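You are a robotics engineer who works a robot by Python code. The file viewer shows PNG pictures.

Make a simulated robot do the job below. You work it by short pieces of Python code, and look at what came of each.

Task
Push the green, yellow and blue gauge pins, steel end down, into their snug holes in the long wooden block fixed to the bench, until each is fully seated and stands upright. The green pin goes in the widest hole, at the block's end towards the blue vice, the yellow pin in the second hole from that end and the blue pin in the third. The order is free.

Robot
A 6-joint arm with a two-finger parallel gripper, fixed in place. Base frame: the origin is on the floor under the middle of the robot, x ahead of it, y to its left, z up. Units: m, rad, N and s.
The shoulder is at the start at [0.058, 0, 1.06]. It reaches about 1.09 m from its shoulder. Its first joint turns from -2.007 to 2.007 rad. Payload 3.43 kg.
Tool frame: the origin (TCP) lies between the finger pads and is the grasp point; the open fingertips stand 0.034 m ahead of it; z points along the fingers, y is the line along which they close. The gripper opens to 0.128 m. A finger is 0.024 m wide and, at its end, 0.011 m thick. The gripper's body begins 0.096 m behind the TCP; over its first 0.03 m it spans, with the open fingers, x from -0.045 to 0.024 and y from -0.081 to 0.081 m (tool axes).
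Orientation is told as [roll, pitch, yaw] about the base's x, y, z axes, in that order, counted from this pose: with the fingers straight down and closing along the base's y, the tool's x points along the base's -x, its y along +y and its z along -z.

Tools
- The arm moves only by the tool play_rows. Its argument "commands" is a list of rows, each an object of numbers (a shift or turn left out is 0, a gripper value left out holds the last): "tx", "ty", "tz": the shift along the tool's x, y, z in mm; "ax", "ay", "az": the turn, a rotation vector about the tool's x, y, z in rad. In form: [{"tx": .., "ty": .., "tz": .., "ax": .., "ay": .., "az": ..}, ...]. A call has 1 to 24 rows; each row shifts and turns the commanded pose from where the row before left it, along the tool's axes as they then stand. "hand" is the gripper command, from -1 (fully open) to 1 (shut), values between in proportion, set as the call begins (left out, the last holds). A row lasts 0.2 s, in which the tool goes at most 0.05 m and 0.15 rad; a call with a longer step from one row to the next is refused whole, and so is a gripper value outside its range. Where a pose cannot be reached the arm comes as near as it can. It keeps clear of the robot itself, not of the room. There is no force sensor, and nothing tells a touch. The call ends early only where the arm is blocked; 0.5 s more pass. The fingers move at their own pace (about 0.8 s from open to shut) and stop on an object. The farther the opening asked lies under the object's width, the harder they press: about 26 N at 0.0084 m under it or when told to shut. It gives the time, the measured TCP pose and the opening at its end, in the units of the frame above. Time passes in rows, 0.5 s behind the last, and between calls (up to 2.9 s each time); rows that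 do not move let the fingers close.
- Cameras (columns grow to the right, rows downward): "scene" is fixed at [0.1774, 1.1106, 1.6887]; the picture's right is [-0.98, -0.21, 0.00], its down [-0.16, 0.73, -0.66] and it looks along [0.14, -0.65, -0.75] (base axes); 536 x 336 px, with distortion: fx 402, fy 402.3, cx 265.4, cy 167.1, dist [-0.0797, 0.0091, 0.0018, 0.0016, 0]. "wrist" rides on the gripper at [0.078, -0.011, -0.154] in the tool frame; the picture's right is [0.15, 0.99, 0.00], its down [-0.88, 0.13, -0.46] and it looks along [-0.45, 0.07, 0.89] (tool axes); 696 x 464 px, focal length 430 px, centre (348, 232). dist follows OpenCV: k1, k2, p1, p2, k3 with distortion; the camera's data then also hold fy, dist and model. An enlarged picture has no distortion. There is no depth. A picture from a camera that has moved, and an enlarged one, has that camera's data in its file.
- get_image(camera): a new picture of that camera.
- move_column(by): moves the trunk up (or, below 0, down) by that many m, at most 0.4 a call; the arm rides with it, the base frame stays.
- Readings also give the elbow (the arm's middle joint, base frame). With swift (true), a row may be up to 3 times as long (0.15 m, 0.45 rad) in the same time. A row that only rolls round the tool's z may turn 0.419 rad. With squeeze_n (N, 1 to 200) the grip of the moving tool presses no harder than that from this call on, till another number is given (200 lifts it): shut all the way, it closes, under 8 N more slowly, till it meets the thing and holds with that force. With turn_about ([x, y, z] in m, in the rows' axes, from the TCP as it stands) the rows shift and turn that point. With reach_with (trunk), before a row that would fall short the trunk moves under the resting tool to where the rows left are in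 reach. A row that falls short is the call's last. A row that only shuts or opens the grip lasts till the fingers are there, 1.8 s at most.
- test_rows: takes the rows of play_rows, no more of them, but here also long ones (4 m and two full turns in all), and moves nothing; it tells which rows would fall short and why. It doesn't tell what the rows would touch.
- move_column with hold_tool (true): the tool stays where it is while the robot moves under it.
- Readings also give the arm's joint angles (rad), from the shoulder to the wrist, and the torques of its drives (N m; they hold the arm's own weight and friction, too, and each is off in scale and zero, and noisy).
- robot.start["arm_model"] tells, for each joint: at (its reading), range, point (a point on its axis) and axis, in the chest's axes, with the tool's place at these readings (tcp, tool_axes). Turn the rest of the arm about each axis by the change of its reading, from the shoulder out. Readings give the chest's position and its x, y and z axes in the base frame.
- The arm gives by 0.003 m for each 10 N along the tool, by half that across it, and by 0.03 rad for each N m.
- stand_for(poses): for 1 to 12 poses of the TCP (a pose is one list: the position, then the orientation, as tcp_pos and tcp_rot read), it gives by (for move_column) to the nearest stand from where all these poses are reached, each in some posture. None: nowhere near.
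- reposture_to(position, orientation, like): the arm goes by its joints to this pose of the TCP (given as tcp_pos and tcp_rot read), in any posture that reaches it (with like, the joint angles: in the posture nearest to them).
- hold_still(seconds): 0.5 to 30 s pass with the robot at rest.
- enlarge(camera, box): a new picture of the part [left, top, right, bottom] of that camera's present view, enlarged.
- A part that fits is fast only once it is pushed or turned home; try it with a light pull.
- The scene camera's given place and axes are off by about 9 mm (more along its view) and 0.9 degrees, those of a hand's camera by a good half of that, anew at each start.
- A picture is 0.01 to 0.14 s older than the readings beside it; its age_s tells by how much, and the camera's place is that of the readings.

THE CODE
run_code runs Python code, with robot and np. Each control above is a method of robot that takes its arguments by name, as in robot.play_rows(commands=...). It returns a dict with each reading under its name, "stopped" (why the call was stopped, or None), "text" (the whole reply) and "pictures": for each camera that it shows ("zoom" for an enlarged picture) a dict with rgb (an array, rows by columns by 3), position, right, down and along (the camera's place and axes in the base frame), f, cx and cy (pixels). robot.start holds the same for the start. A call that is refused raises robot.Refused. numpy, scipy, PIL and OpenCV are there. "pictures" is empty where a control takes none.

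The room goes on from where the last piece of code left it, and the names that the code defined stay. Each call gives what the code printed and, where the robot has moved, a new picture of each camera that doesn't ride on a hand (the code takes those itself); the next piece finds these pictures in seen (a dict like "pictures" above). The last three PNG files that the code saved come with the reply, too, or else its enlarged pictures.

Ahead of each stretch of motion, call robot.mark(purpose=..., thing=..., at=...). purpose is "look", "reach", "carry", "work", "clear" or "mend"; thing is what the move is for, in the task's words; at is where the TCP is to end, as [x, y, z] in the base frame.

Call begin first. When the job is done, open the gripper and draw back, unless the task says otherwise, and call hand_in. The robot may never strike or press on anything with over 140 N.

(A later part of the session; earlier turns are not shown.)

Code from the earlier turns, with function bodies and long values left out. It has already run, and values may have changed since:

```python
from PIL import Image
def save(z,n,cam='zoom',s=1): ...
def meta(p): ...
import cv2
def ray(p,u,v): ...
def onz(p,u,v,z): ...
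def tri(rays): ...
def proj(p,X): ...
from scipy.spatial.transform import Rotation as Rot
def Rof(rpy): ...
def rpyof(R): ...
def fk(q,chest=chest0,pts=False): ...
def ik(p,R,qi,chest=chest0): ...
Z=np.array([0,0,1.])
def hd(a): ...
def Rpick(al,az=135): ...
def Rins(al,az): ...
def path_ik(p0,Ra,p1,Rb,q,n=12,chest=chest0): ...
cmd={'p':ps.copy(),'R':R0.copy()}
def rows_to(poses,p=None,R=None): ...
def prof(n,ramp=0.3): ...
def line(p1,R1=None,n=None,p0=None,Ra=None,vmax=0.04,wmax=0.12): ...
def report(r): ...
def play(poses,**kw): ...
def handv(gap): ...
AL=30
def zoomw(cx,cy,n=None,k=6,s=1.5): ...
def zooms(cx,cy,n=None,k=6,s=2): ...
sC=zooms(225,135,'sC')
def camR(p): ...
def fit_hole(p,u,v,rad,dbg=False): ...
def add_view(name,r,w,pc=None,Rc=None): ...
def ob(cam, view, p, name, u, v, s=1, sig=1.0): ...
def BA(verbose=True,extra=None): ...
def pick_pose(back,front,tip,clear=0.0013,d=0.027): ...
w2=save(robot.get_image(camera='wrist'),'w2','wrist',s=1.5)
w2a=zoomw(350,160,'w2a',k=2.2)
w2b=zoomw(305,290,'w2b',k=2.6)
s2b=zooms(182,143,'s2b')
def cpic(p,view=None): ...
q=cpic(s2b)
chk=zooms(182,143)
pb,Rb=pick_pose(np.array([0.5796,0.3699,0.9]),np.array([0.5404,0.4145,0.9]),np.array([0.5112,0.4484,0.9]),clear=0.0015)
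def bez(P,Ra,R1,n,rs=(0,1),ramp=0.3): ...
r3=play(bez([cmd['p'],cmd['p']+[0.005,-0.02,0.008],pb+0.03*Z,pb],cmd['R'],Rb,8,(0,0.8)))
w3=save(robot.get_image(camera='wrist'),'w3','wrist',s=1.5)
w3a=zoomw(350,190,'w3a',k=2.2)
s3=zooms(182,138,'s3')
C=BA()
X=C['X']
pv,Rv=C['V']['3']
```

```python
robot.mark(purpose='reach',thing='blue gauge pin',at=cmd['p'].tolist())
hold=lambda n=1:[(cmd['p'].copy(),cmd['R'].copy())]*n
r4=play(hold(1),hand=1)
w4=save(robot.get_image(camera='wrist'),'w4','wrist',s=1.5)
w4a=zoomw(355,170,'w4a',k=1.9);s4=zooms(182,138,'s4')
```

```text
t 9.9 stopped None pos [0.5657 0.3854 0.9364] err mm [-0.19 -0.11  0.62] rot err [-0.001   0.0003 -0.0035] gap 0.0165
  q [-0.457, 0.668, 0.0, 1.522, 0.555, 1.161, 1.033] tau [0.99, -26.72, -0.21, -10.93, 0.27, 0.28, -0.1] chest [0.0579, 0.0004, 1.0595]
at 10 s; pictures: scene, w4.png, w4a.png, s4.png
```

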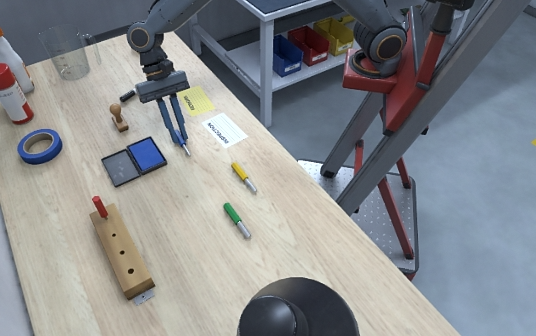

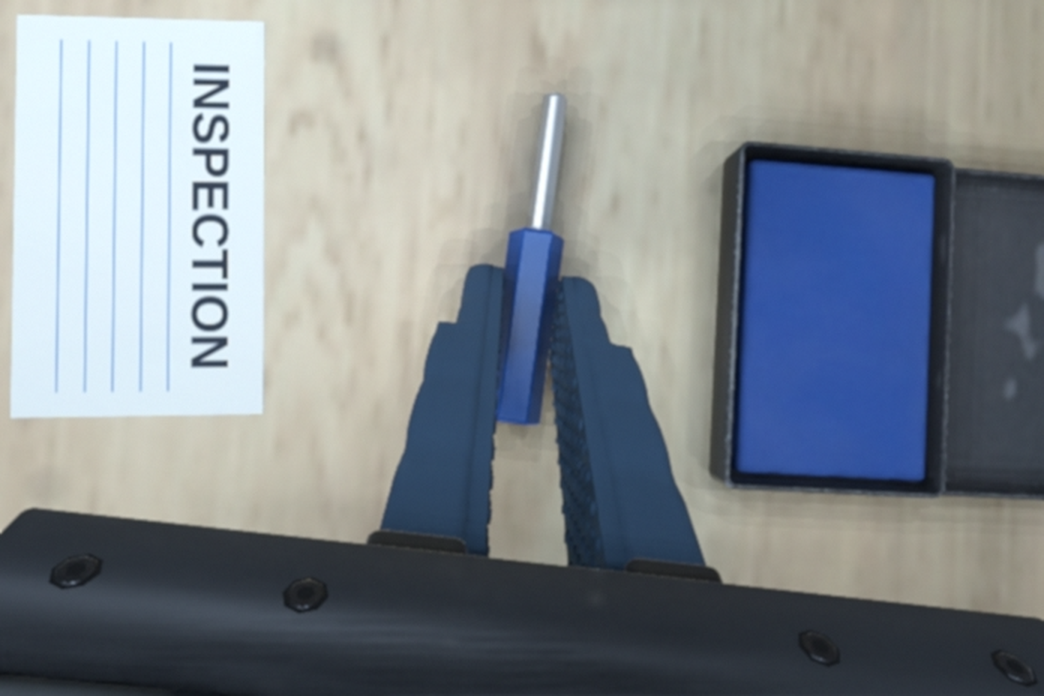

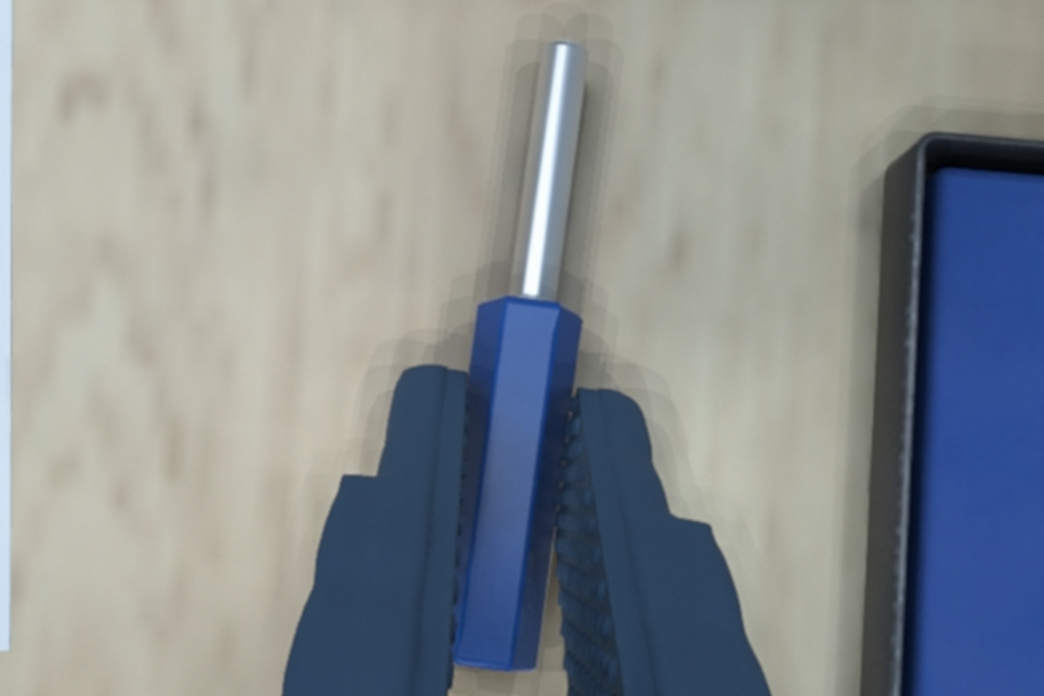

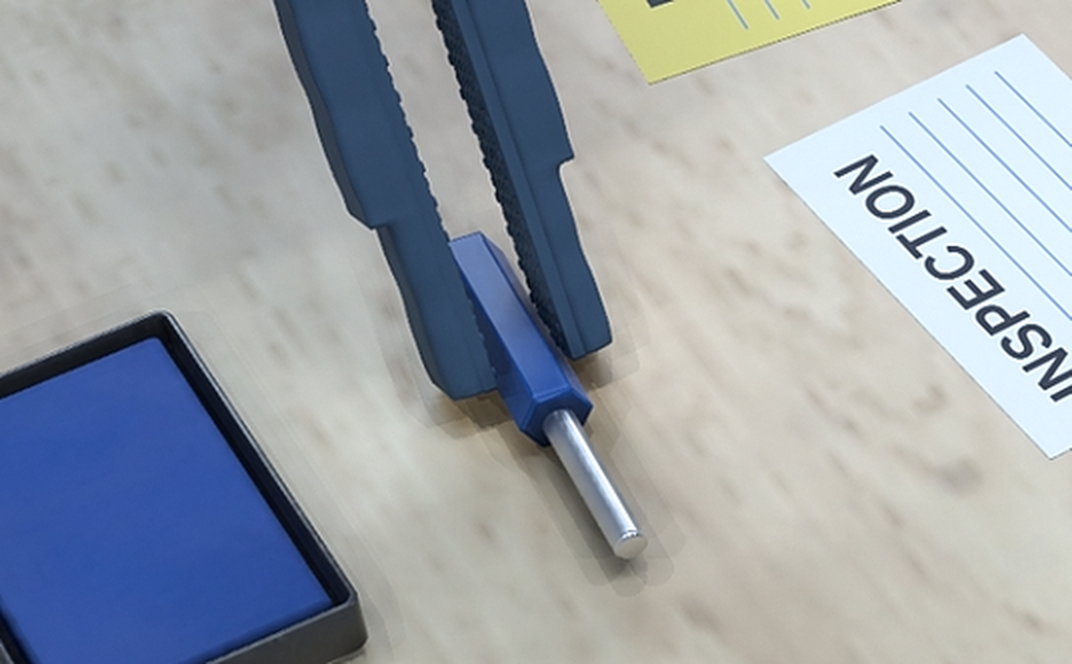

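```python
def bez2(P,Ra,R1,n,k0,k1,ramp=0.3,rr=0.2):
    pos=[p for p,_ in bez(P,Ra,Ra,n,ramp=ramp)]
    f=np.r_[np.zeros(k0),prof(k1-k0,rr),np.ones(n-k1)]
    rv=Rot.from_matrix(R1@Ra.T).as_rotvec()
    return [(p,Rot.from_rotvec(rv*s).as_matrix()@Ra) for p,s in zip(pos,f)]
keyp={'tip':[0.060,0,0.0645],'cam':[0.11,-0.011,-0.154],'b1':[-0.045,0.081,-0.096],'b2':[-0.045,-0.081,-0.096],'b3':[0.024,0.081,-0.096],'b4':[0.024,-0.081,-0.096],'f':[-0.012,0,0.034]}
def check(poses,q,pr=True):
    q=np.array(q);rows=rows_to(poses)
    for (p,R),r in zip(poses,rows):
        qn,e=ik(p,R,q);dq=np.abs(qn-q).max();q=qn
        if pr: print(p.round(3),'tip',(p+R@keyp['tip']).round(3),'minz body',round(min((p+R@np.array(v))[2] for k,v in keyp.items() if k[0] in 'cb'),3),'step',round(np.linalg.norm([r['tx'],r['ty'],r['tz']])),round(np.linalg.norm([r['ax'],r['ay'],r['az']]),3),'dq',dq.round(2),'q5',q[5].round(2))
Ri=Rins(AL,25);tipT=np.array([0.0605,0,0.0643])
pi=X['Hb']+0.012*Z-Ri@tipT
poses=bez2([cmd['p'],cmd['p']+0.17*Z,pi+0.13*Z-0.04*hd(70),pi],cmd['R'],Ri,24,2,21)
check(poses,r4['joint angles']);print(robot.test_rows(commands=rows_to(poses))['text'])
```

```text
[0.566 0.386 0.938] tip [0.511 0.449 0.912] minz body 0.998 step 2 0.0 dq 0.0 q5 1.16
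[0.566 0.386 0.943] tip [0.511 0.449 0.917] minz body 1.004 step 6 0.0 dq 0.01 q5 1.17
[0.566 0.387 0.953] tip [0.51  0.449 0.926] minz body 1.014 step 9 0.017 dq 0.02 q5 1.18
[0.566 0.389 0.966] tip [0.51  0.45  0.936] minz body 1.027 step 13 0.05 dq 0.03 q5 1.17
[0.565 0.393 0.982] tip [0.509 0.452 0.947] minz body 1.045 step 17 0.084 dq 0.05 q5 1.14
[0.565 0.402 1.001] tip [0.509 0.456 0.959] minz body 1.066 step 21 0.118 dq 0.07 q5 1.1
[0.564 0.415 1.021] tip [0.51  0.464 0.973] minz body 1.089 step 24 0.128 dq 0.08 q5 1.06
[0.563 0.432 1.041] tip [0.511 0.477 0.986] minz body 1.112 step 27 0.128 dq 0.08 q5 1.02
[0.562 0.453 1.059] tip [0.513 0.493 0.997] minz body 1.132 step 27 0.128 dq 0.09 q5 0.98
[0.561 0.476 1.074] tip [0.517 0.511 1.006] minz body 1.143 step 27 0.128 dq 0.1 q5 0.94
[0.56  0.5   1.086] tip [0.521 0.531 1.013] minz body 1.149 step 27 0.128 dq 0.11 q5 0.9
[0.559 0.525 1.095] tip [0.526 0.552 1.018] minz body 1.154 step 27 0.128 dq 0.11 q5 0.85
[0.557 0.551 1.102] tip [0.531 0.575 1.021] minz body 1.155 step 27 0.128 dq 0.12 q5 0.81
[0.557 0.578 1.106] tip [0.538 0.598 1.022] minz body 1.154 step 27 0.128 dq 0.13 q5 0.77
[0.556 0.605 1.107] tip [0.545 0.622 1.022] minz body 1.151 step 27 0.128 dq 0.14 q5 0.72
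[0.555 0.632 1.105] tip [0.553 0.647 1.018] minz body 1.14 step 27 0.128 dq 0.16 q5 0.68
[0.555 0.658 1.099] tip [0.561 0.671 1.012] minz body 1.116 step 27 0.128 dq 0.18 q5 0.65
[0.556 0.68  1.089] tip [0.569 0.692 1.003] minz body 1.09 step 24 0.118 dq 0.18 q5 0.61
[0.557 0.697 1.077] tip [0.576 0.708 0.991] minz body 1.067 step 21 0.084 dq 0.15 q5 0.6
[0.558 0.708 1.064] tip [0.58  0.719 0.98 ] minz body 1.048 step 17 0.05 dq 0.1 q5 0.59
[0.559 0.715 1.053] tip [0.582 0.726 0.969] minz body 1.035 step 13 0.017 dq 0.04 q5 0.59
[0.56  0.719 1.045] tip [0.583 0.73  0.96 ] minz body 1.026 step 9 0.0 dq 0.02 q5 0.59
[0.56  0.721 1.039] tip [0.584 0.732 0.955] minz body 1.021 step 6 0.0 dq 0.01 q5 0.59
[0.56  0.721 1.037] tip [0.584 0.732 0.953] minz body 1.019 step 2 0.0 dq 0.0 q5 0.59
every row is in reach
at 10 s; pictures: scene
```

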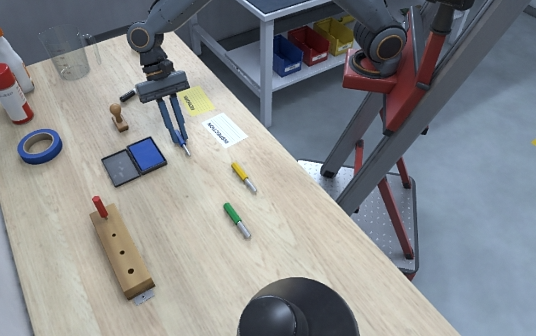

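```python
robot.mark(purpose='carry',thing='blue gauge pin',at=pi.tolist())
r5=play(poses)
w5=save(robot.get_image(camera='wrist'),'w5','wrist',s=1.5);add_view('5',r5,w5,cmd['p'].copy(),cmd['R'].copy())
w5a=zoomw(368,70,'w5a',k=4);s5=zooms(110,215,'s5',k=4.5)
```

```text
t 15.2 stopped None pos [0.561  0.7203 1.0384] err mm [ 0.73 -0.97  0.93] rot err [-0.0001  0.0002  0.0027] gap 0.0165
  q [-1.117, 0.745, 0.0, 1.356, -1.407, 0.585, 1.758] tau [0.69, -29.7, 0.24, -12.76, -0.8, 0.24, -0.13] chest [0.0579, 0.0005, 1.0595]
at 15 s; pictures: scene, w5.png, w5a.png, s5.png
```

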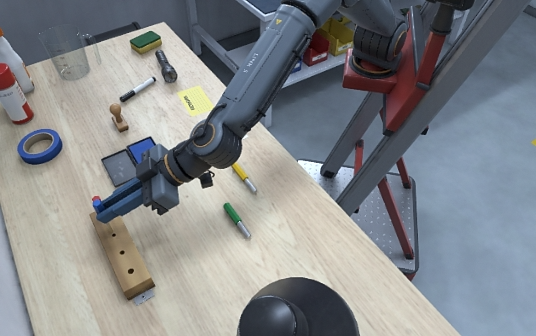

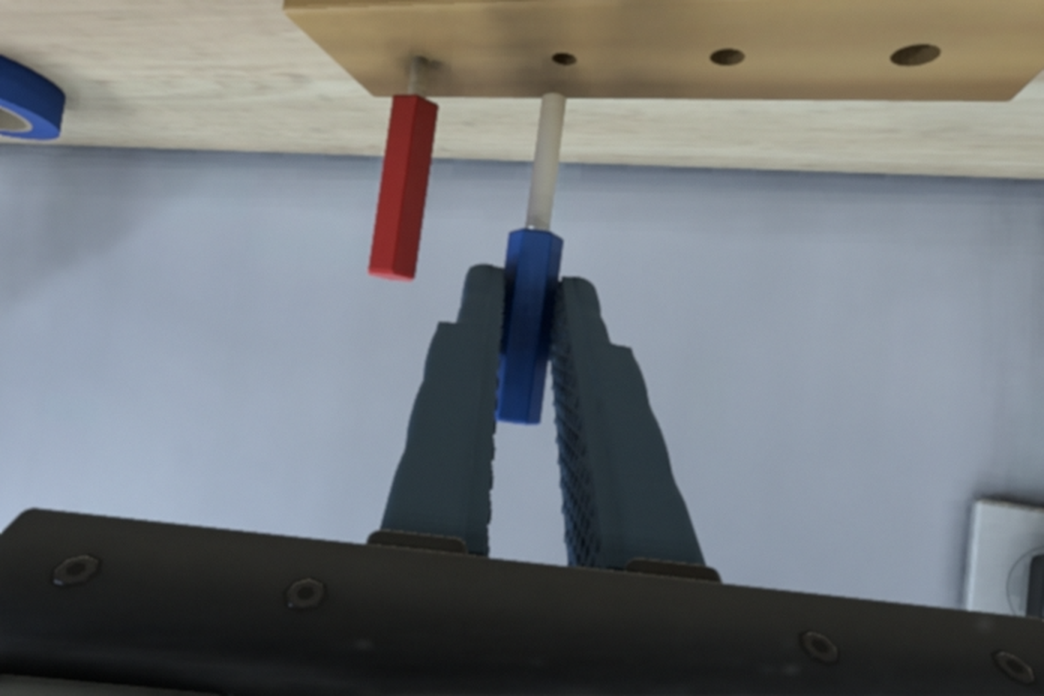

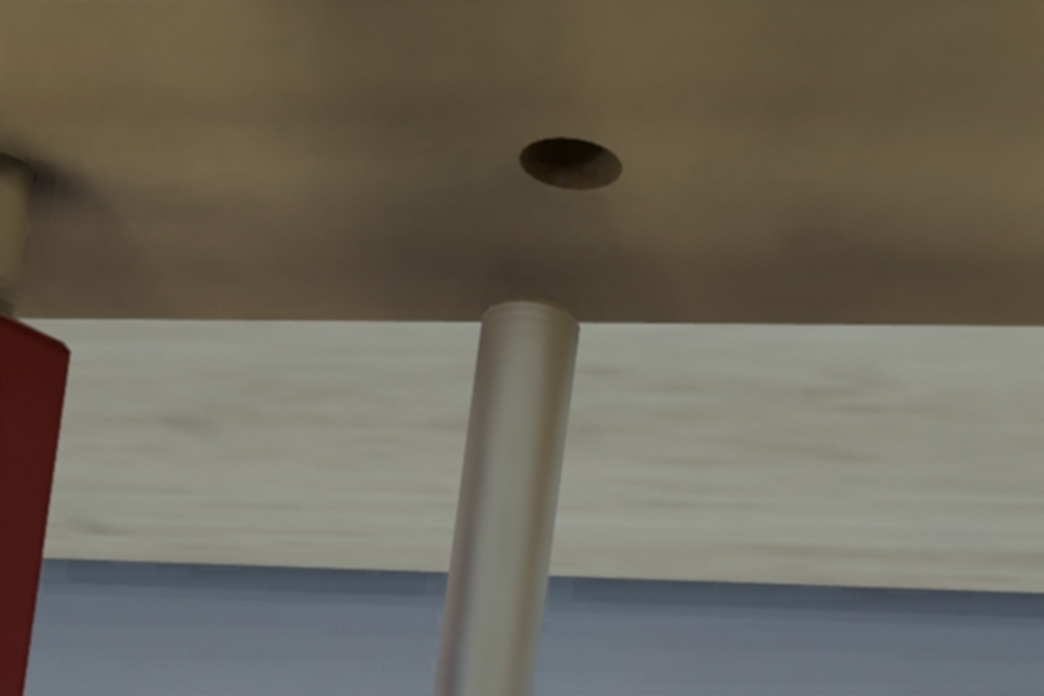

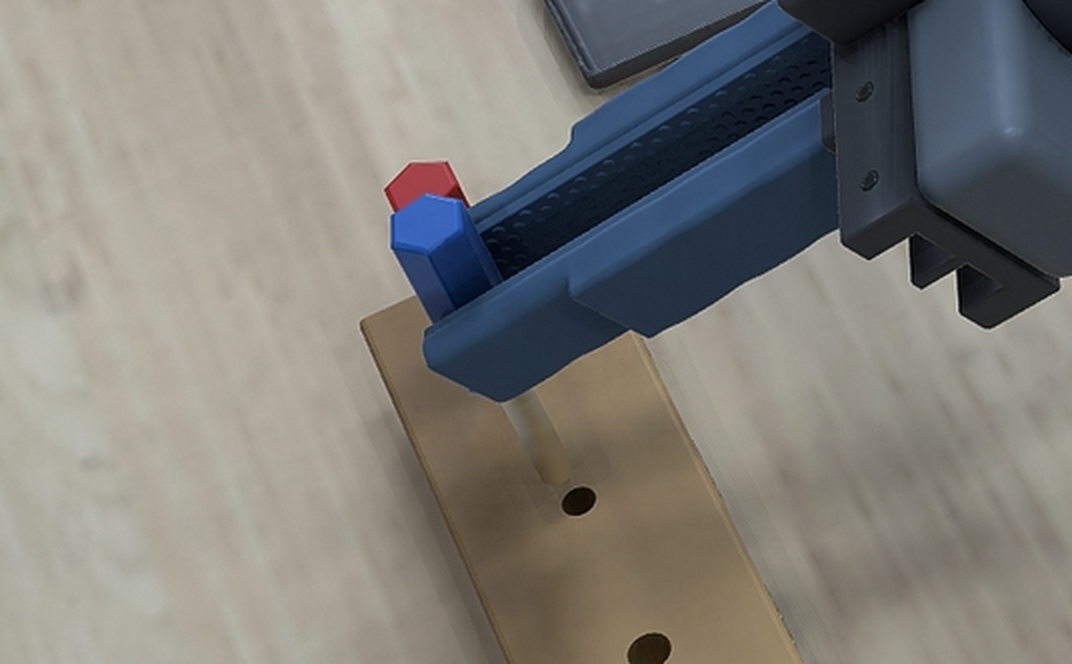

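```python
def crop(p,box,n,k=6,stretch=True,draw=None):
    l,t,r,b=box;a=p['rgb'][t:b,l:r].astype(float)
    if stretch:
        lo,hi=np.percentile(a,1,axis=(0,1)),np.percentile(a,99,axis=(0,1));a=np.clip((a-lo)/(hi-lo),0,1)*255
    im=cv2.resize(a.astype(np.uint8),None,fx=k,fy=k,interpolation=cv2.INTER_CUBIC)
    if draw:
        for pts,col in draw:
            for u,v in pts: cv2.circle(im,(int(round(((u-l)*k-0.5)*16)),int(round(((v-t)*k-0.5)*16))),16,col,-1,cv2.LINE_AA,4)
    Image.fromarray(im).save(n+'.png')
def avgz(fn,n=4):
    ps_=[fn() for _ in range(n)];q=dict(ps_[0]);q['rgb']=np.mean([p['rgb'] for p in ps_],0);return q
s5b=avgz(lambda:zooms(106,222));w5b=avgz(lambda:zoomw(372,55));w5c=zoomw(545,45,k=3.5)
print(meta(s5b),meta(w5b))
crop(s5b,(170,50,370,280),'a',k=4);crop(w5b,(230,110,450,360),'b',k=4)
Image.fromarray(w5c['rgb']).save('c.png')
```

```text
{'position': [0.1774, 1.1106, 1.6887], 'right': [-0.9779, -0.2091, 0.0], 'down': [-0.1564, 0.7314, -0.6638], 'along': [0.1388, -0.6491, -0.748], 'f': 2278.8, 'cx': 1189.9, 'cy': -151.2, 'age_s': 0.086} {'position': [0.4099, 0.6362, 1.0482], 'right': [-0.4847, 0.8654, -0.1267], 'down': [-0.0147, 0.1368, 0.9904], 'along': [0.8745, 0.4821, -0.0536], 'f': 2556.7, 'cx': 205.2, 'cy': 1284.9, 'age_s': 0.022}
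at 15 s; pictures: a.png, b.png, c.png
```

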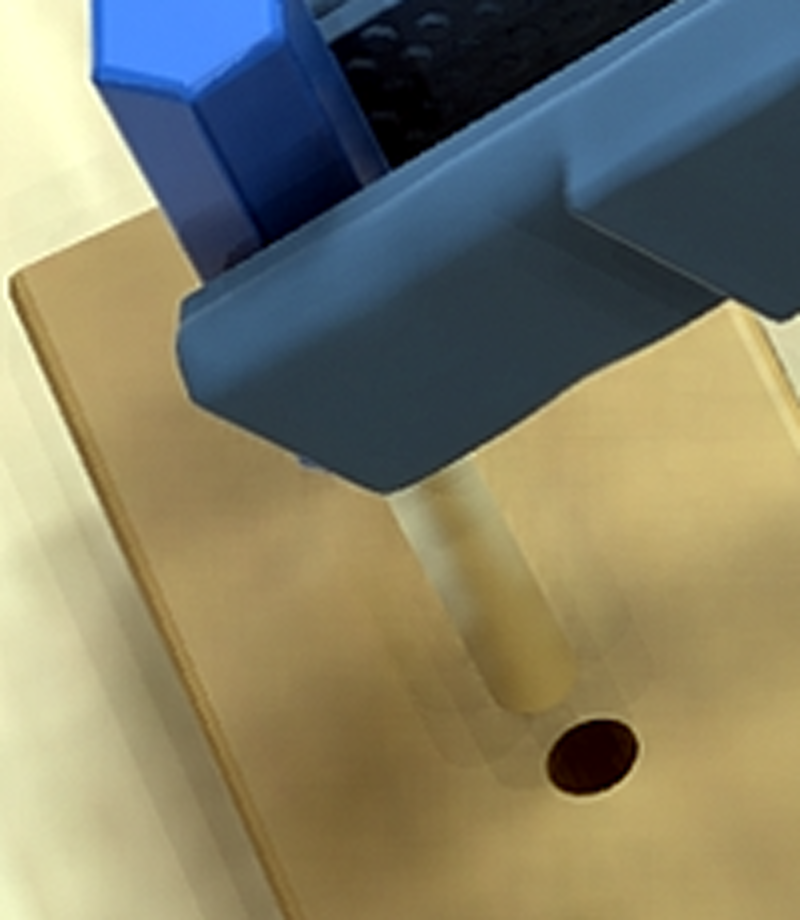

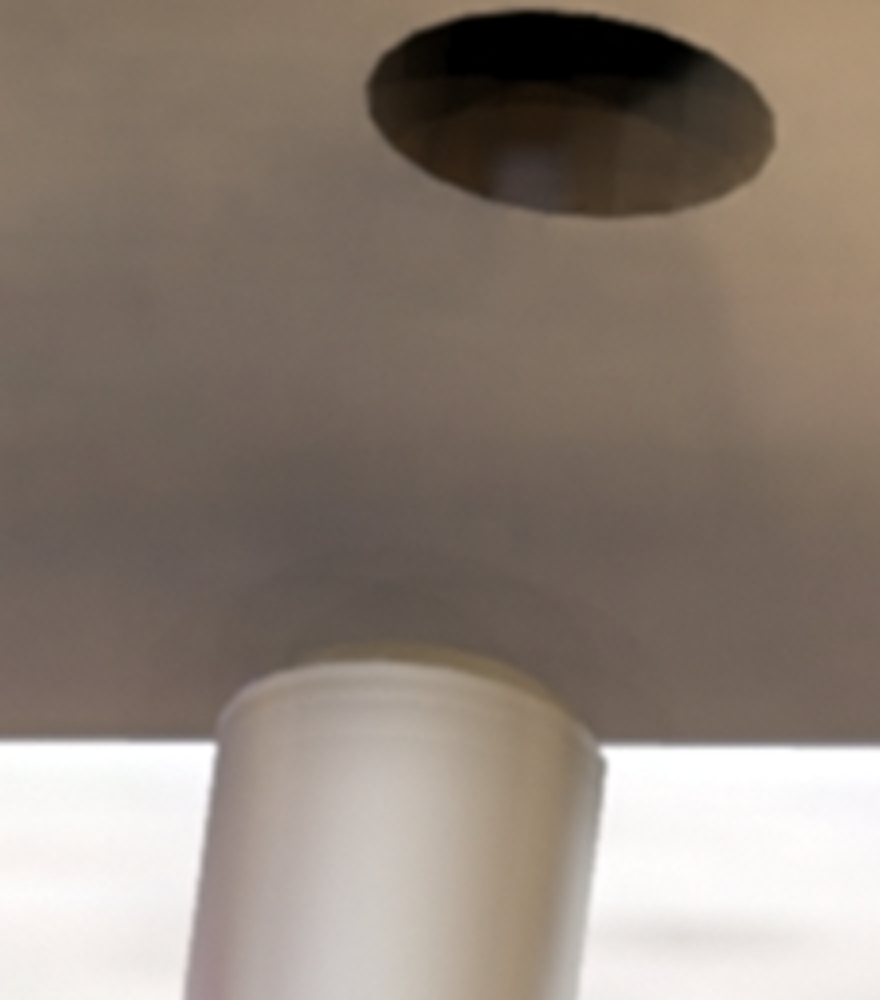

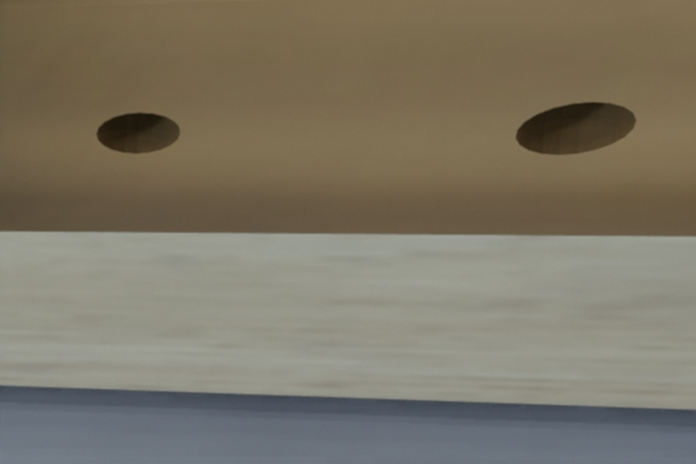

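```python
ob('w','5',w5b,'Hb',372.75,138.5,1,0.7);ob('w','5',w5c,'Hy',138.5,133,1,0.6);ob('w','5',w5c,'Hg',576,128.5,1,0.6)
w5d=zoomw(352,218,'w5d',k=3)
crop(s5b,(160,0,280,100),'a',k=8,stretch=False)
w5e=zoomw(275,110,'w5e',k=2.6)
print(fit_hole(s5b,318,239,11), proj(cpic(s5b),X['Hb']))
```

```text
((318.11834716796875, 239.31466674804688), (17.618515014648438, 23.823583602905273), 62.94232177734375) [318.0227 239.2362]
at 15 s; pictures: w5d.png, a.png, w5e.png
```

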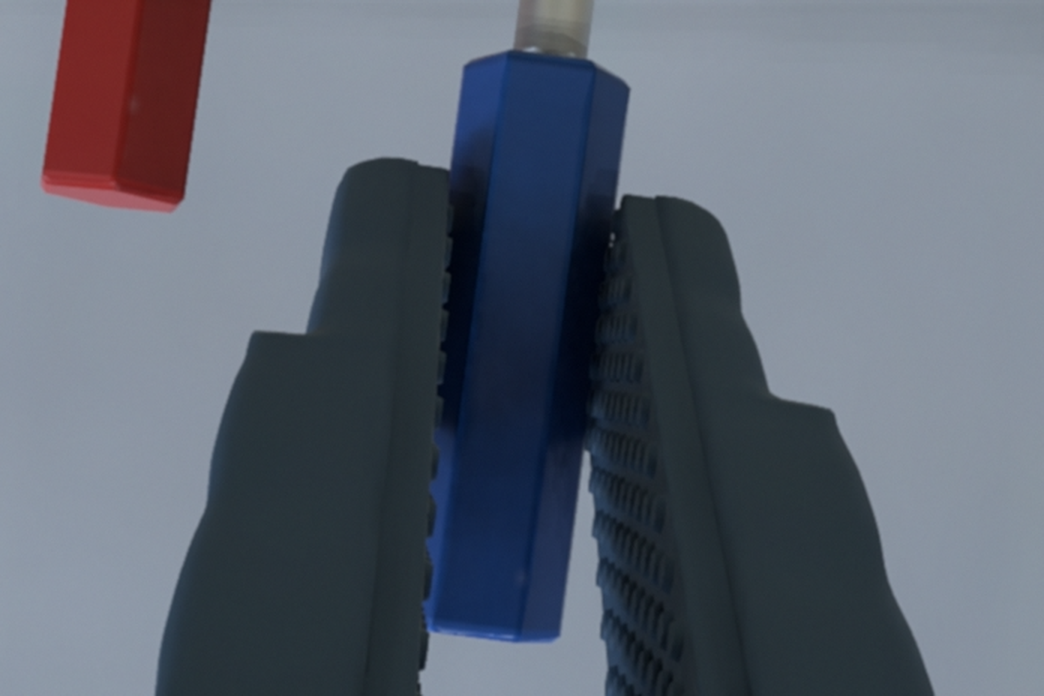

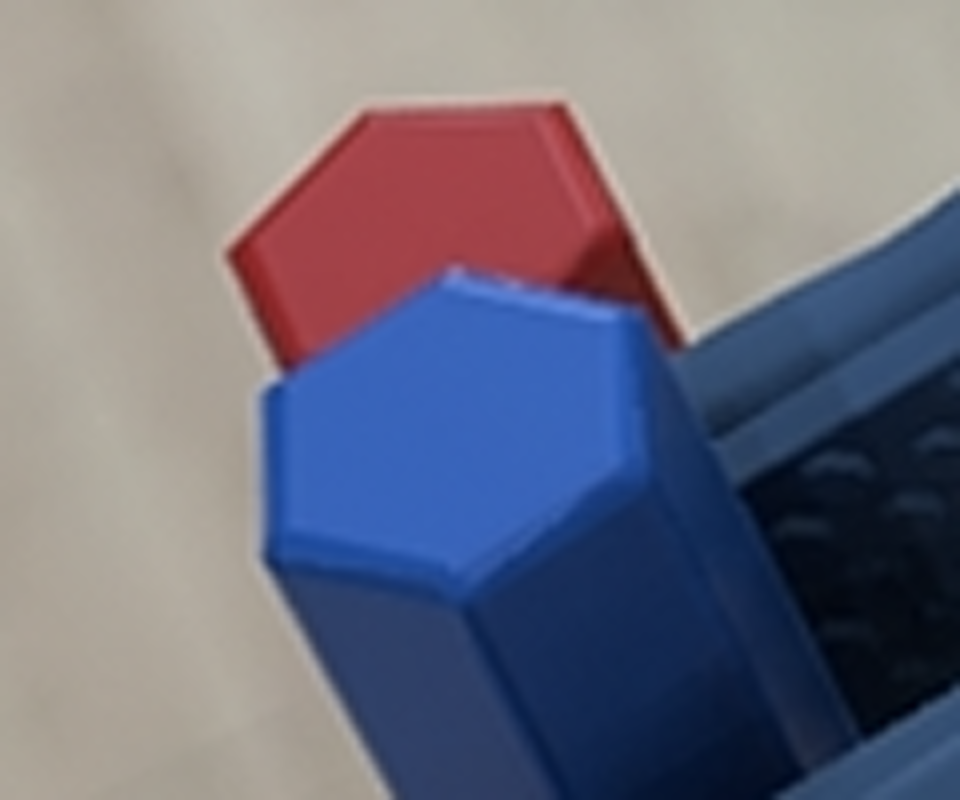

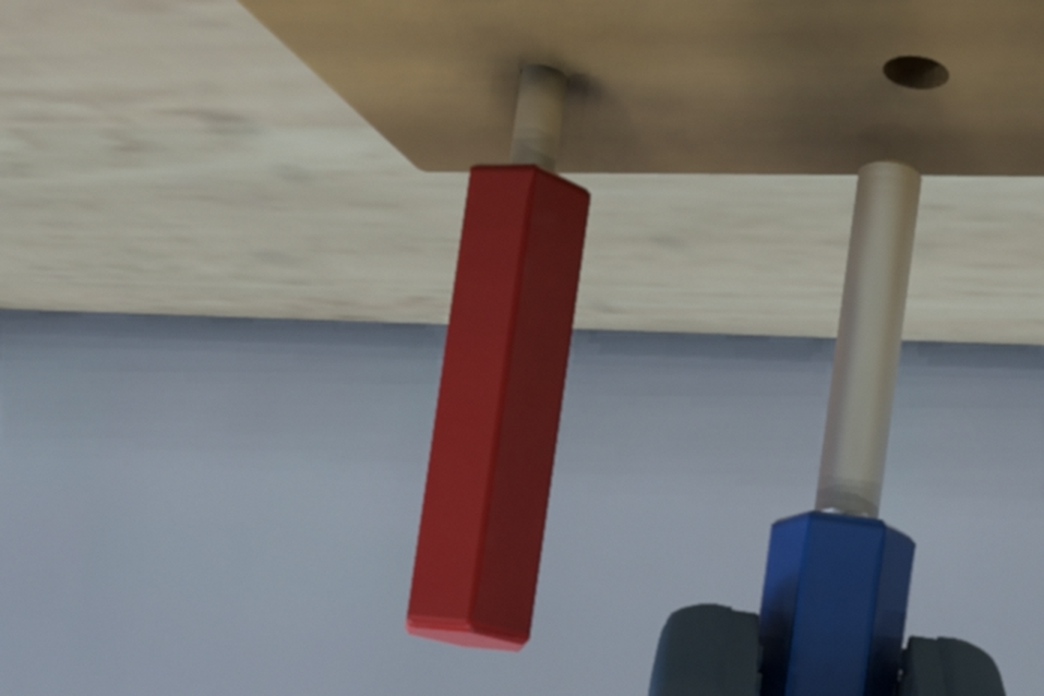

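```python
ob('w','5',w5b,'Tb_tip',333,296.3,1,1);ob('s','5',s5b,'Tb_tip',303.3,218.3,1,0.6)
ob('w','5',w5d,'Tb_top',492,633,1.5,1.5);ob('s','5',s5b,'Tb_top',217,53.5,1,0.5)
ob('w','5',w5e,'Rtop',468,633,1.5,1.5);ob('s',None,s5b,'Rtop',213.7,30.6,1,0.8)
C=BA();X=C['X']
def state(v,tip,top,hole):
    pv,Rv=C['V'][v];a=pv+Rv@X[tip];b=pv+Rv@X[top];d=(b-a);L=np.linalg.norm(d)
    print('tip-hole mm',((a-X[hole])*1000).round(2),'axis',d/L,'len',L,'view-cmd',((pv-cmd['p'])*1000).round(2),Rot.from_matrix(Rv@cmd['R'].T).as_rotvec());return a,d/L
a,d=state('5','Tb_tip','Tb_top','Hb')
```

```text
cost 26.936250393359707 wrist [ 0.0047 -0.0026 -0.001  -0.0018 -0.0096 -0.0021] sd [0.0004 0.0004 0.0005 0.0017 0.0017 0.0011] 
scene [ 0.0005  0.0001 -0.0073  0.0045  0.0084 -0.0078] sd [0.0018 0.0013 0.0014 0.0018 0.0014 0.0014] 
finger [-0.0003  0.0008 -0.0004] zb,zh [0.9002 0.9414] [0.0006 0.0004]
Bc1 [0.3795 0.3388 0.9003] [0.0004 0.0005 0.0006]
Bc2 [0.4294 0.3961 0.9003] [0.0003 0.0004 0.0006]
Bc3 [0.525  0.3127 0.9003] [0.0005 0.0005 0.0007]
Bc4 [0.4754 0.2553 0.9002] [0.0005 0.0006 0.0007]
Bl1 [0.3941 0.3439 0.9003] [0.0004 0.0005 0.0007]
Bl5 [0.416  0.3691 0.9002] [0.0004 0.0005 0.0007]
Bspot [0.4775 0.5712 0.9001] [0.0004 0.0005 0.0006]
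Hb [0.5835 0.7323 0.9414] [0.0004 0.0004 0.0004]
Hg [0.5127 0.8033 0.9414] [0.0004 0.0004 0.0004]
Hy [0.5481 0.7678 0.9414] [0.0004 0.0004 0.0004]
Rtop [0.6187 0.697  1.0156] [0.0005 0.0004 0.0005]
Tb_tip [ 0.0591 -0.0001  0.0658] [0.0002 0.0001 0.0006]
Tb_top [-0.031   0.0014  0.0129] [0.0003 0.0003 0.0005]
b2b1 [0.5827 0.3737 0.9171] [0.0005 0.0005 0.001 ]
b2b2 [0.5766 0.3679 0.9158] [0.0005 0.0005 0.001 ]
b2f1 [0.5434 0.418  0.9164] [0.0004 0.0004 0.0009]
b2f2 [0.5372 0.4121 0.916 ] [0.0004 0.0004 0.0009]
b2tip [0.5108 0.4491 0.9098] [0.0004 0.0004 0.0008]
brb [0.5315 0.4548 0.9171] [0.0005 0.0006 0.001 ]
brf [0.4895 0.4966 0.9181] [0.0004 0.0005 0.0008]
btip [0.4575 0.5286 0.9092] [0.0004 0.0005 0.0008]
grb [0.3755 0.5823 0.9178] [0.0005 0.0006 0.0009]
gtip [0.3027 0.6551 0.9079] [0.0008 0.0009 0.0014]
yrb [0.39   0.4555 0.9167] [0.0005 0.0005 0.0011]
yrf [0.3476 0.497  0.916 ] [0.0006 0.0006 0.0011]
ytip [0.3164 0.5283 0.9083] [0.0006 0.0007 0.0011]
view 0 [-0.0002  0.0001  0.0001  0.     -0.0004 -0.0003]
view 1 [ 0.0001  0.0003 -0.0003 -0.      0.0002  0.0007]
view 2 [-0.      0.0004  0.0006  0.0003  0.0002 -0.0001]
view 3 [ 0.0003 -0.0005 -0.0002 -0.0001 -0.0002 -0.    ]
view 5 [-0.0001 -0.0003 -0.      0.0001  0.0001  0.0001]
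[]
tip-hole mm [ 2.21 -0.56 12.58] axis [-0.0129  0.0085  0.9999] len 0.10453322814519872 view-cmd [ 0.48 -1.17  0.62] [ 0.0008 -0.0002  0.001 ]
at 15 s; pictures: none, as the robot has not moved
```

```python
def corr(a,d,target,gain=1.0):
    ax=np.cross(d,Z)*gain;Q=Rot.from_rotvec(ax).as_matrix()
    return target+Q@(cmd['p']-a),Q@cmd['R']
pn,Rn=corr(a,d,X['Hb']+0.0025*Z)
robot.mark(purpose='carry',thing='blue gauge pin',at=pn.tolist())
r6=play(line(pn,Rn,n=4))
w6b=avgz(lambda:zoomw(372,55));s6b=avgz(lambda:zooms(106,222));add_view('6',r6,w6b,cmd['p'].copy(),cmd['R'].copy())
crop(s6b,(260,170,370,280),'a',k=8);crop(w6b,(230,150,450,360),'b',k=4)
```

```text
t 16.4 stopped None pos [0.5605 0.7205 1.0293] err mm [ 1.36 -0.62  1.68] rot err [-0.0023 -0.0021  0.001 ] gap 0.0165
  q [-1.117, 0.754, 0.0, 1.361, -1.417, 0.576, 1.785] tau [0.74, -29.71, 0.16, -12.75, -0.84, 0.33, -0.04] chest [0.0579, 0.0005, 1.0595]
at 16 s; pictures: scene, a.png, b.png
```

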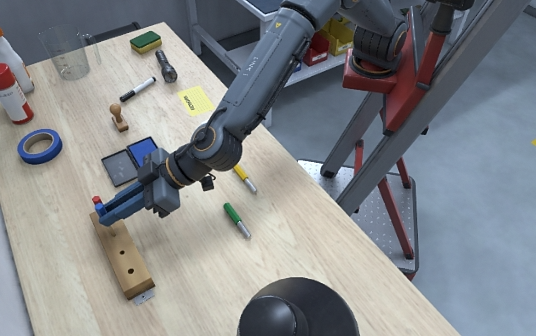

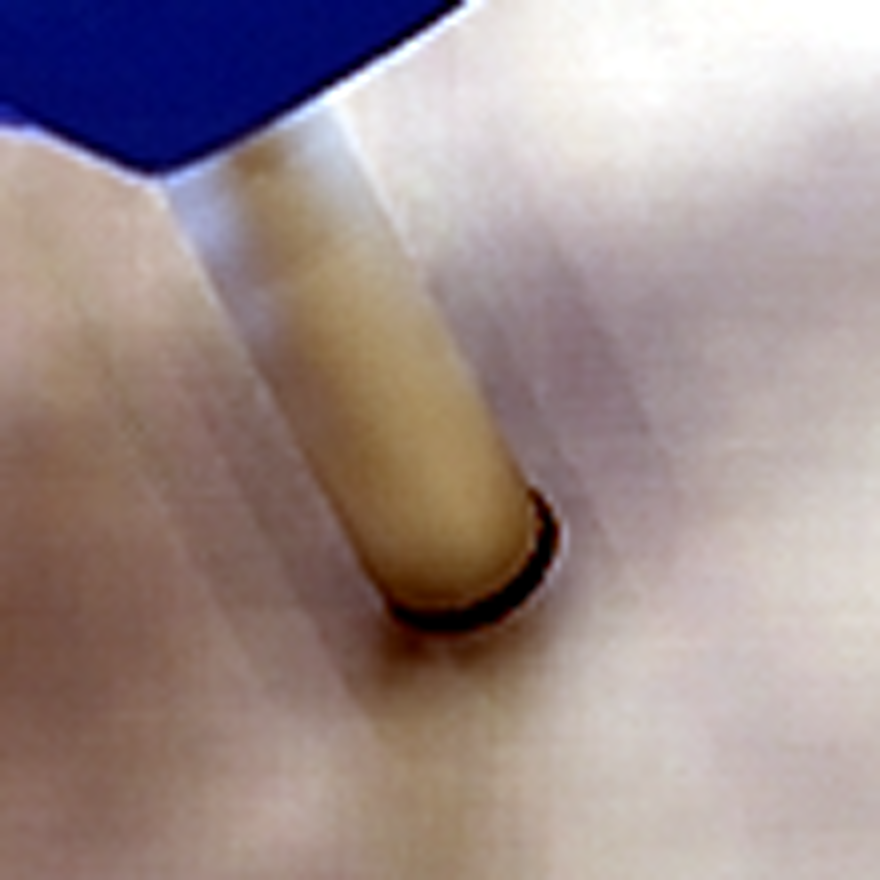

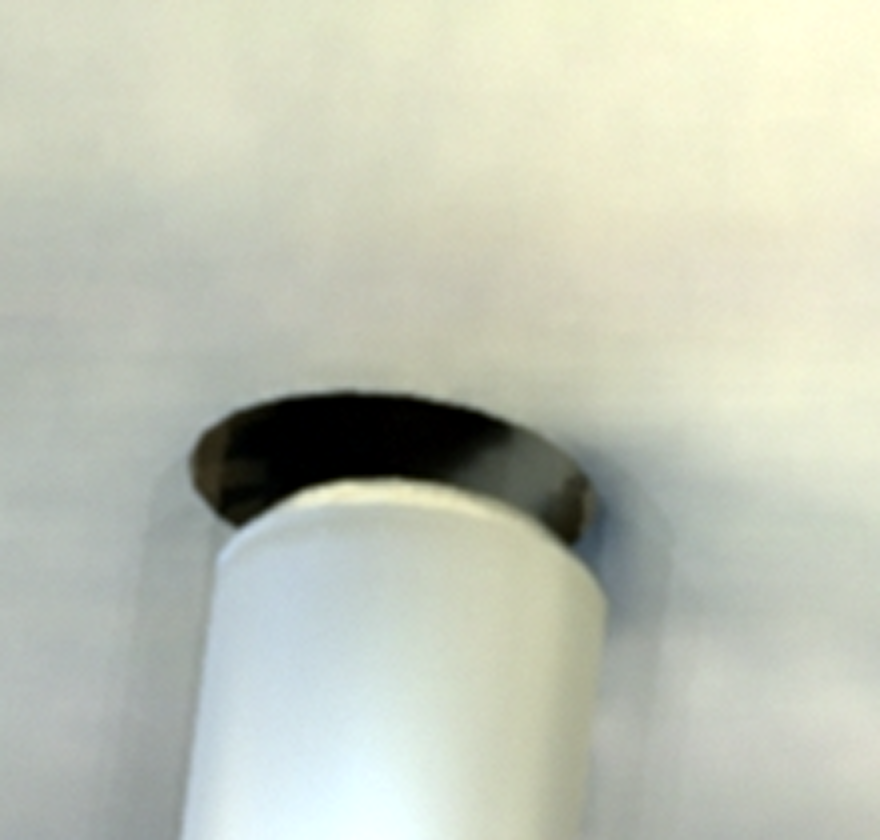

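```python
ob('w','6',w6b,'Hb',328.5,271,1,0.7);ob('w','6',w6b,'Tb_tip',333,296.3,1,1);ob('s','6',s6b,'Tb_tip',315.6,236.0,1,0.3)
w6c=zoomw(545,70,k=3.5)
e=[fit_hole2 for fit_hole2 in ()]
def dark_blobs(p,thr=0.72,mina=200):
    g=cv2.GaussianBlur(p['rgb'].astype(np.float32)@np.array([.5,.4,.1],np.float32),(0,0),1.0)
    bg=cv2.morphologyEx(g,cv2.MORPH_CLOSE,np.ones((81,81),np.uint8))
    m=(g<thr*bg).astype(np.uint8);cs,_=cv2.findContours(m,cv2.RETR_EXTERNAL,cv2.CHAIN_APPROX_NONE);out=[]
    for c in cs:
        if cv2.contourArea(c)>mina:
            e=cv2.fitEllipse(c);out.append((round(e[0][0]+.5,2),round(e[0][1]+.5,2),np.round(e[1],1).tolist(),round(cv2.contourArea(c)/(np.pi*e[1][0]*e[1][1]/4),3)))
    return out
print(dark_blobs(w5c,0.82),dark_blobs(w6c,0.82))
Image.fromarray(w6c['rgb']).save('c.png');crop(s6b,(160,0,280,100),'a',k=8,stretch=False)
```

```text
[(215.17, 403.01, [18.4, 1647.9], 0.504), (340.08, 214.83, [33.4, 2383.6], 0.348), (138.03, 132.91, [40.5, 83.2], 0.999), (575.59, 128.34, [49.5, 120.6], 1.0)] [(397.84, 443.51, [38.1, 731.7], 0.81), (574.21, 274.68, [32.1, 2096.4], 0.39), (106.33, 199.24, [36.7, 82.7], 0.999), (542.45, 195.65, [45.3, 119.1], 0.999)]
at 16 s; pictures: c.png, a.png
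```

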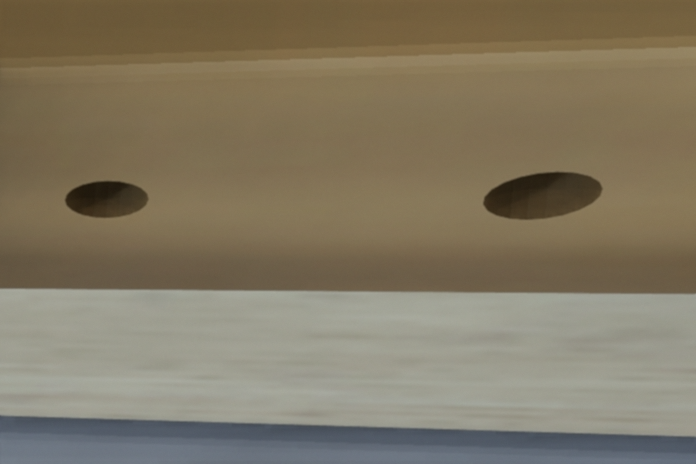

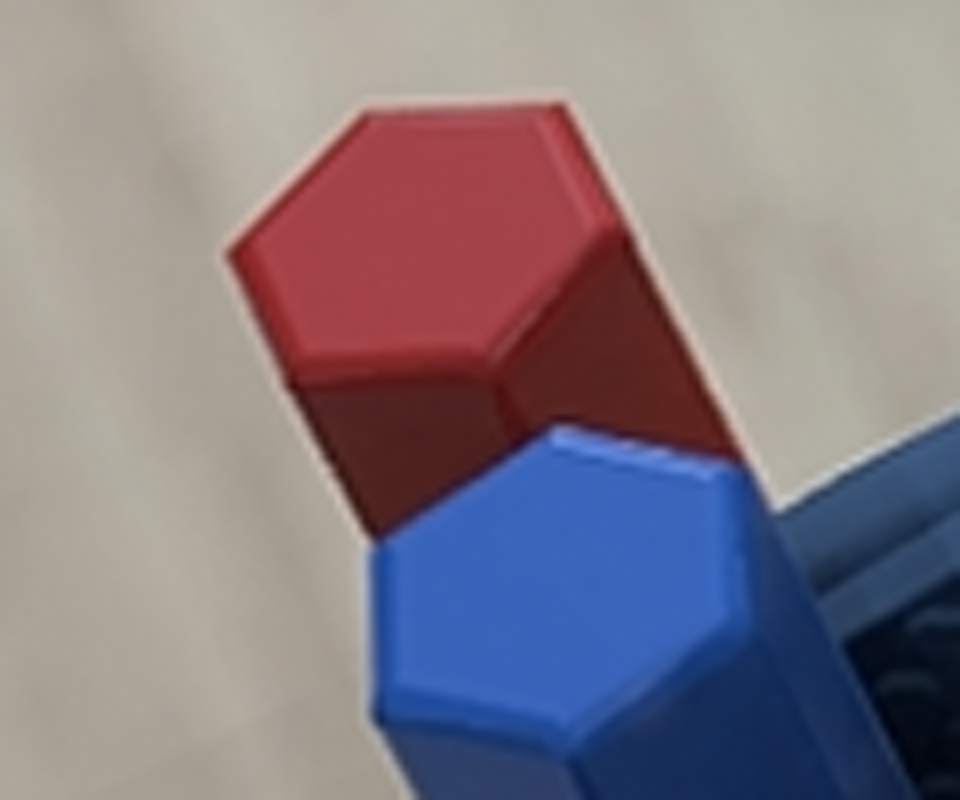

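```python
ob('w','6',w6c,'Hy',106.7,199.3,1,0.6);ob('w','6',w6c,'Hg',542.9,195.8,1,0.6)
ob('s','6',s6b,'Tb_top',217+107/8,53.5+158/8,1,0.5)
C=BA(False);X=C['X'];print(C['x'][:17],X['Hb'],X['Tb_tip'])
a,d=state('6','Tb_tip','Tb_top','Hb');print('along heading, lateral',(a-X['Hb'])@hd(25)*1000,(a-X['Hb'])@hd(115)*1000)
```

```text
[ 0.0048 -0.0028 -0.0013 -0.0025 -0.0097 -0.0023  0.0015  0.0002 -0.0067
  0.0049  0.0091 -0.0085 -0.0002  0.0009 -0.0005  0.9002  0.9418] [0.5837 0.7323 0.9418] [ 0.0591 -0.0001  0.0658]
tip-hole mm [-0.22  0.49  2.07] axis [-0.0036  0.0016  1.    ] len 0.1045963382836689 view-cmd [ 0.45 -0.43  0.57] [-0.0015 -0.0017  0.0006]
along heading, lateral 0.004731425015238568 0.5366566095229699
at 16 s; pictures: none, as the robot has not moved
```

```python
pn,Rn=corr(a,d,X['Hb']+0.0012*Z,0.5)
robot.mark(purpose='work',thing='blue gauge pin',at=(pn-0.0065*Z).tolist())
r7=play([(pn,Rn),(pn-0.001*Z,Rn),(pn-0.0025*Z,Rn),(pn-0.0045*Z,Rn),(pn-0.0065*Z,Rn)])
w7b=avgz(lambda:zoomw(372,55),2);s7b=avgz(lambda:zooms(106,222),2);add_view('7',r7,w7b,cmd['p'].copy(),cmd['R'].copy())
crop(s7b,(200,50,400,280),'a',k=4);crop(w7b,(230,200,450,450),'b',k=4)
w7c=zoomw(545,70,k=3.5);print(dark_blobs(w7c,0.82))
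w7=save(robot.get_image(camera='wrist'),'w7','wrist',s=1.5)
```

```text
t 17.9 stopped None pos [0.5599 0.7201 1.0211] err mm [ 0.39 -0.47  0.82] rot err [-0.0041 -0.0044 -0.0008] gap 0.0165
  q [-1.117, 0.763, 0.0, 1.367, -1.438, 0.572, 1.808] tau [0.7, -29.57, 0.13, -12.62, -0.93, 0.2, -0.03] chest [0.0579, 0.0005, 1.0595]
[(1535.61, 481.1, [19.9, 2218.0], 0.159), (678.69, 332.94, [30.5, 2199.3], 0.366), (104.0, 257.88, [33.8, 83.0], 0.999), (541.04, 258.87, [41.9, 119.2], 1.0), (107.9, 72.53, [46.5, 155.6], 0.71), (165.16, 6.14, [14.6, 26.5], 0.732), (111.82, 4.27, [8.4, 50.2], 0.79), (66.87, 5.22, [10.7, 47.8], 0.773), (14.31, 25.08, [31.6, 65.5], 0.894)]
at 18 s; pictures: scene, a.png, b.png, w7.png
```

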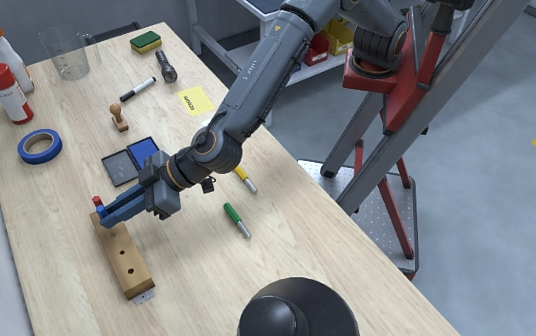

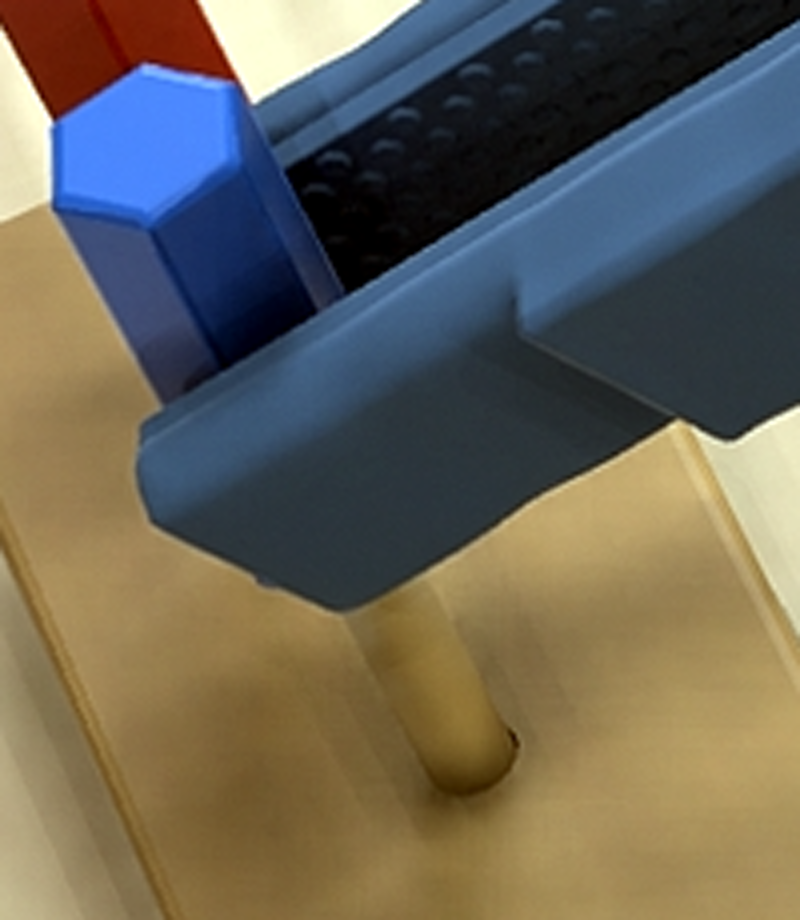

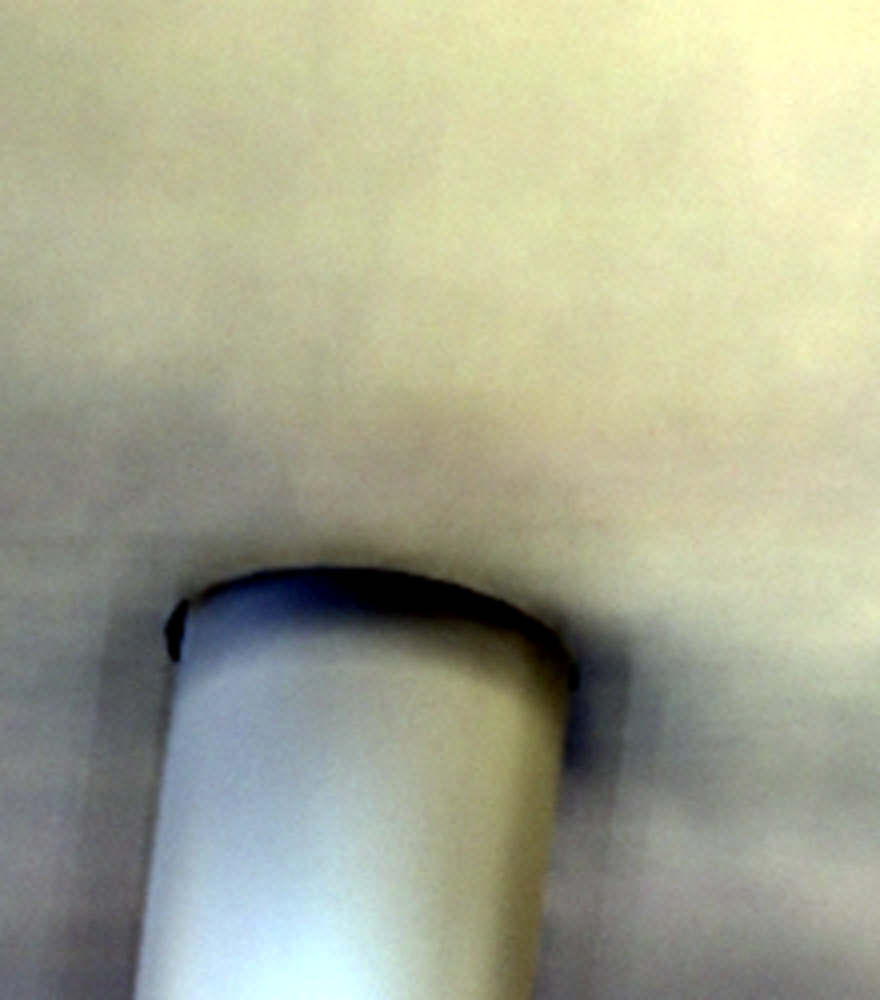

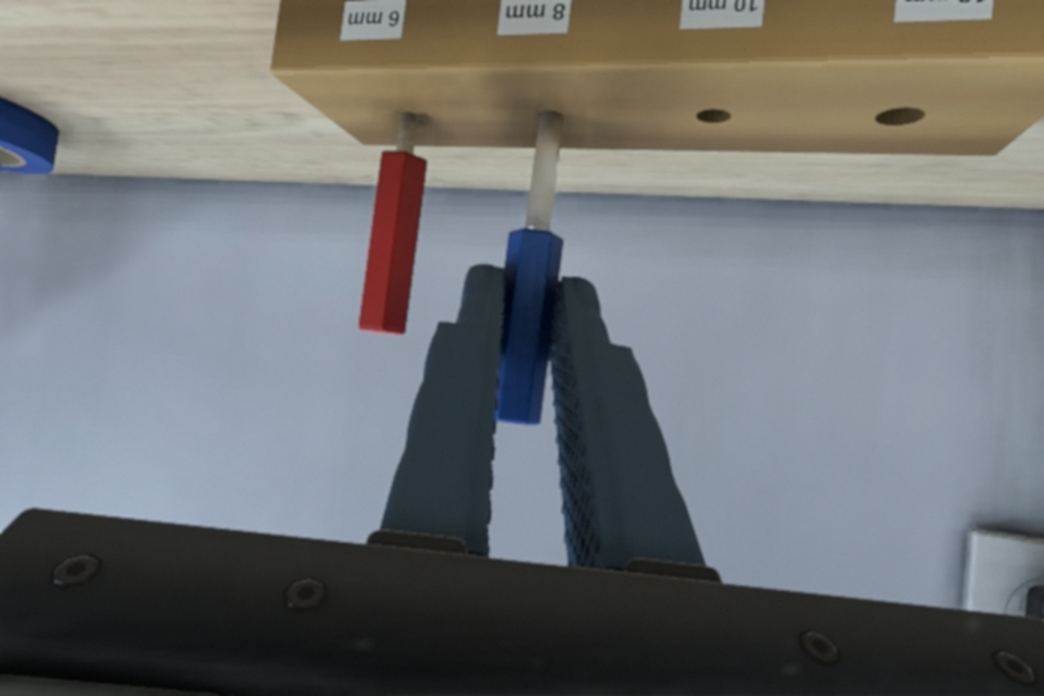

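```python
pn=cmd['p']-0.026*Z
robot.mark(purpose='work',thing='blue gauge pin',at=pn.tolist())
r8=play(line(pn,n=8))
w8=save(robot.get_image(camera='wrist'),'w8','wrist',s=1.5)
w8a=zoomw(315,205,'w8a',k=2.2);s8=zooms(106,222,'s8')
```

```text
t 19.8 stopped None pos [0.5594 0.7191 0.9954] err mm [-0.11 -1.47  1.12] rot err [-0.0028 -0.0071 -0.0008] gap 0.0165
  q [-1.117, 0.791, 0.0, 1.379, -1.506, 0.571, 1.888] tau [0.71, -27.08, 0.11, -9.92, -0.48, 0.06, 0.02] chest [0.0578, 0.0003, 1.0596]
at 20 s; pictures: scene, w8.png, w8a.png, s8.png
```

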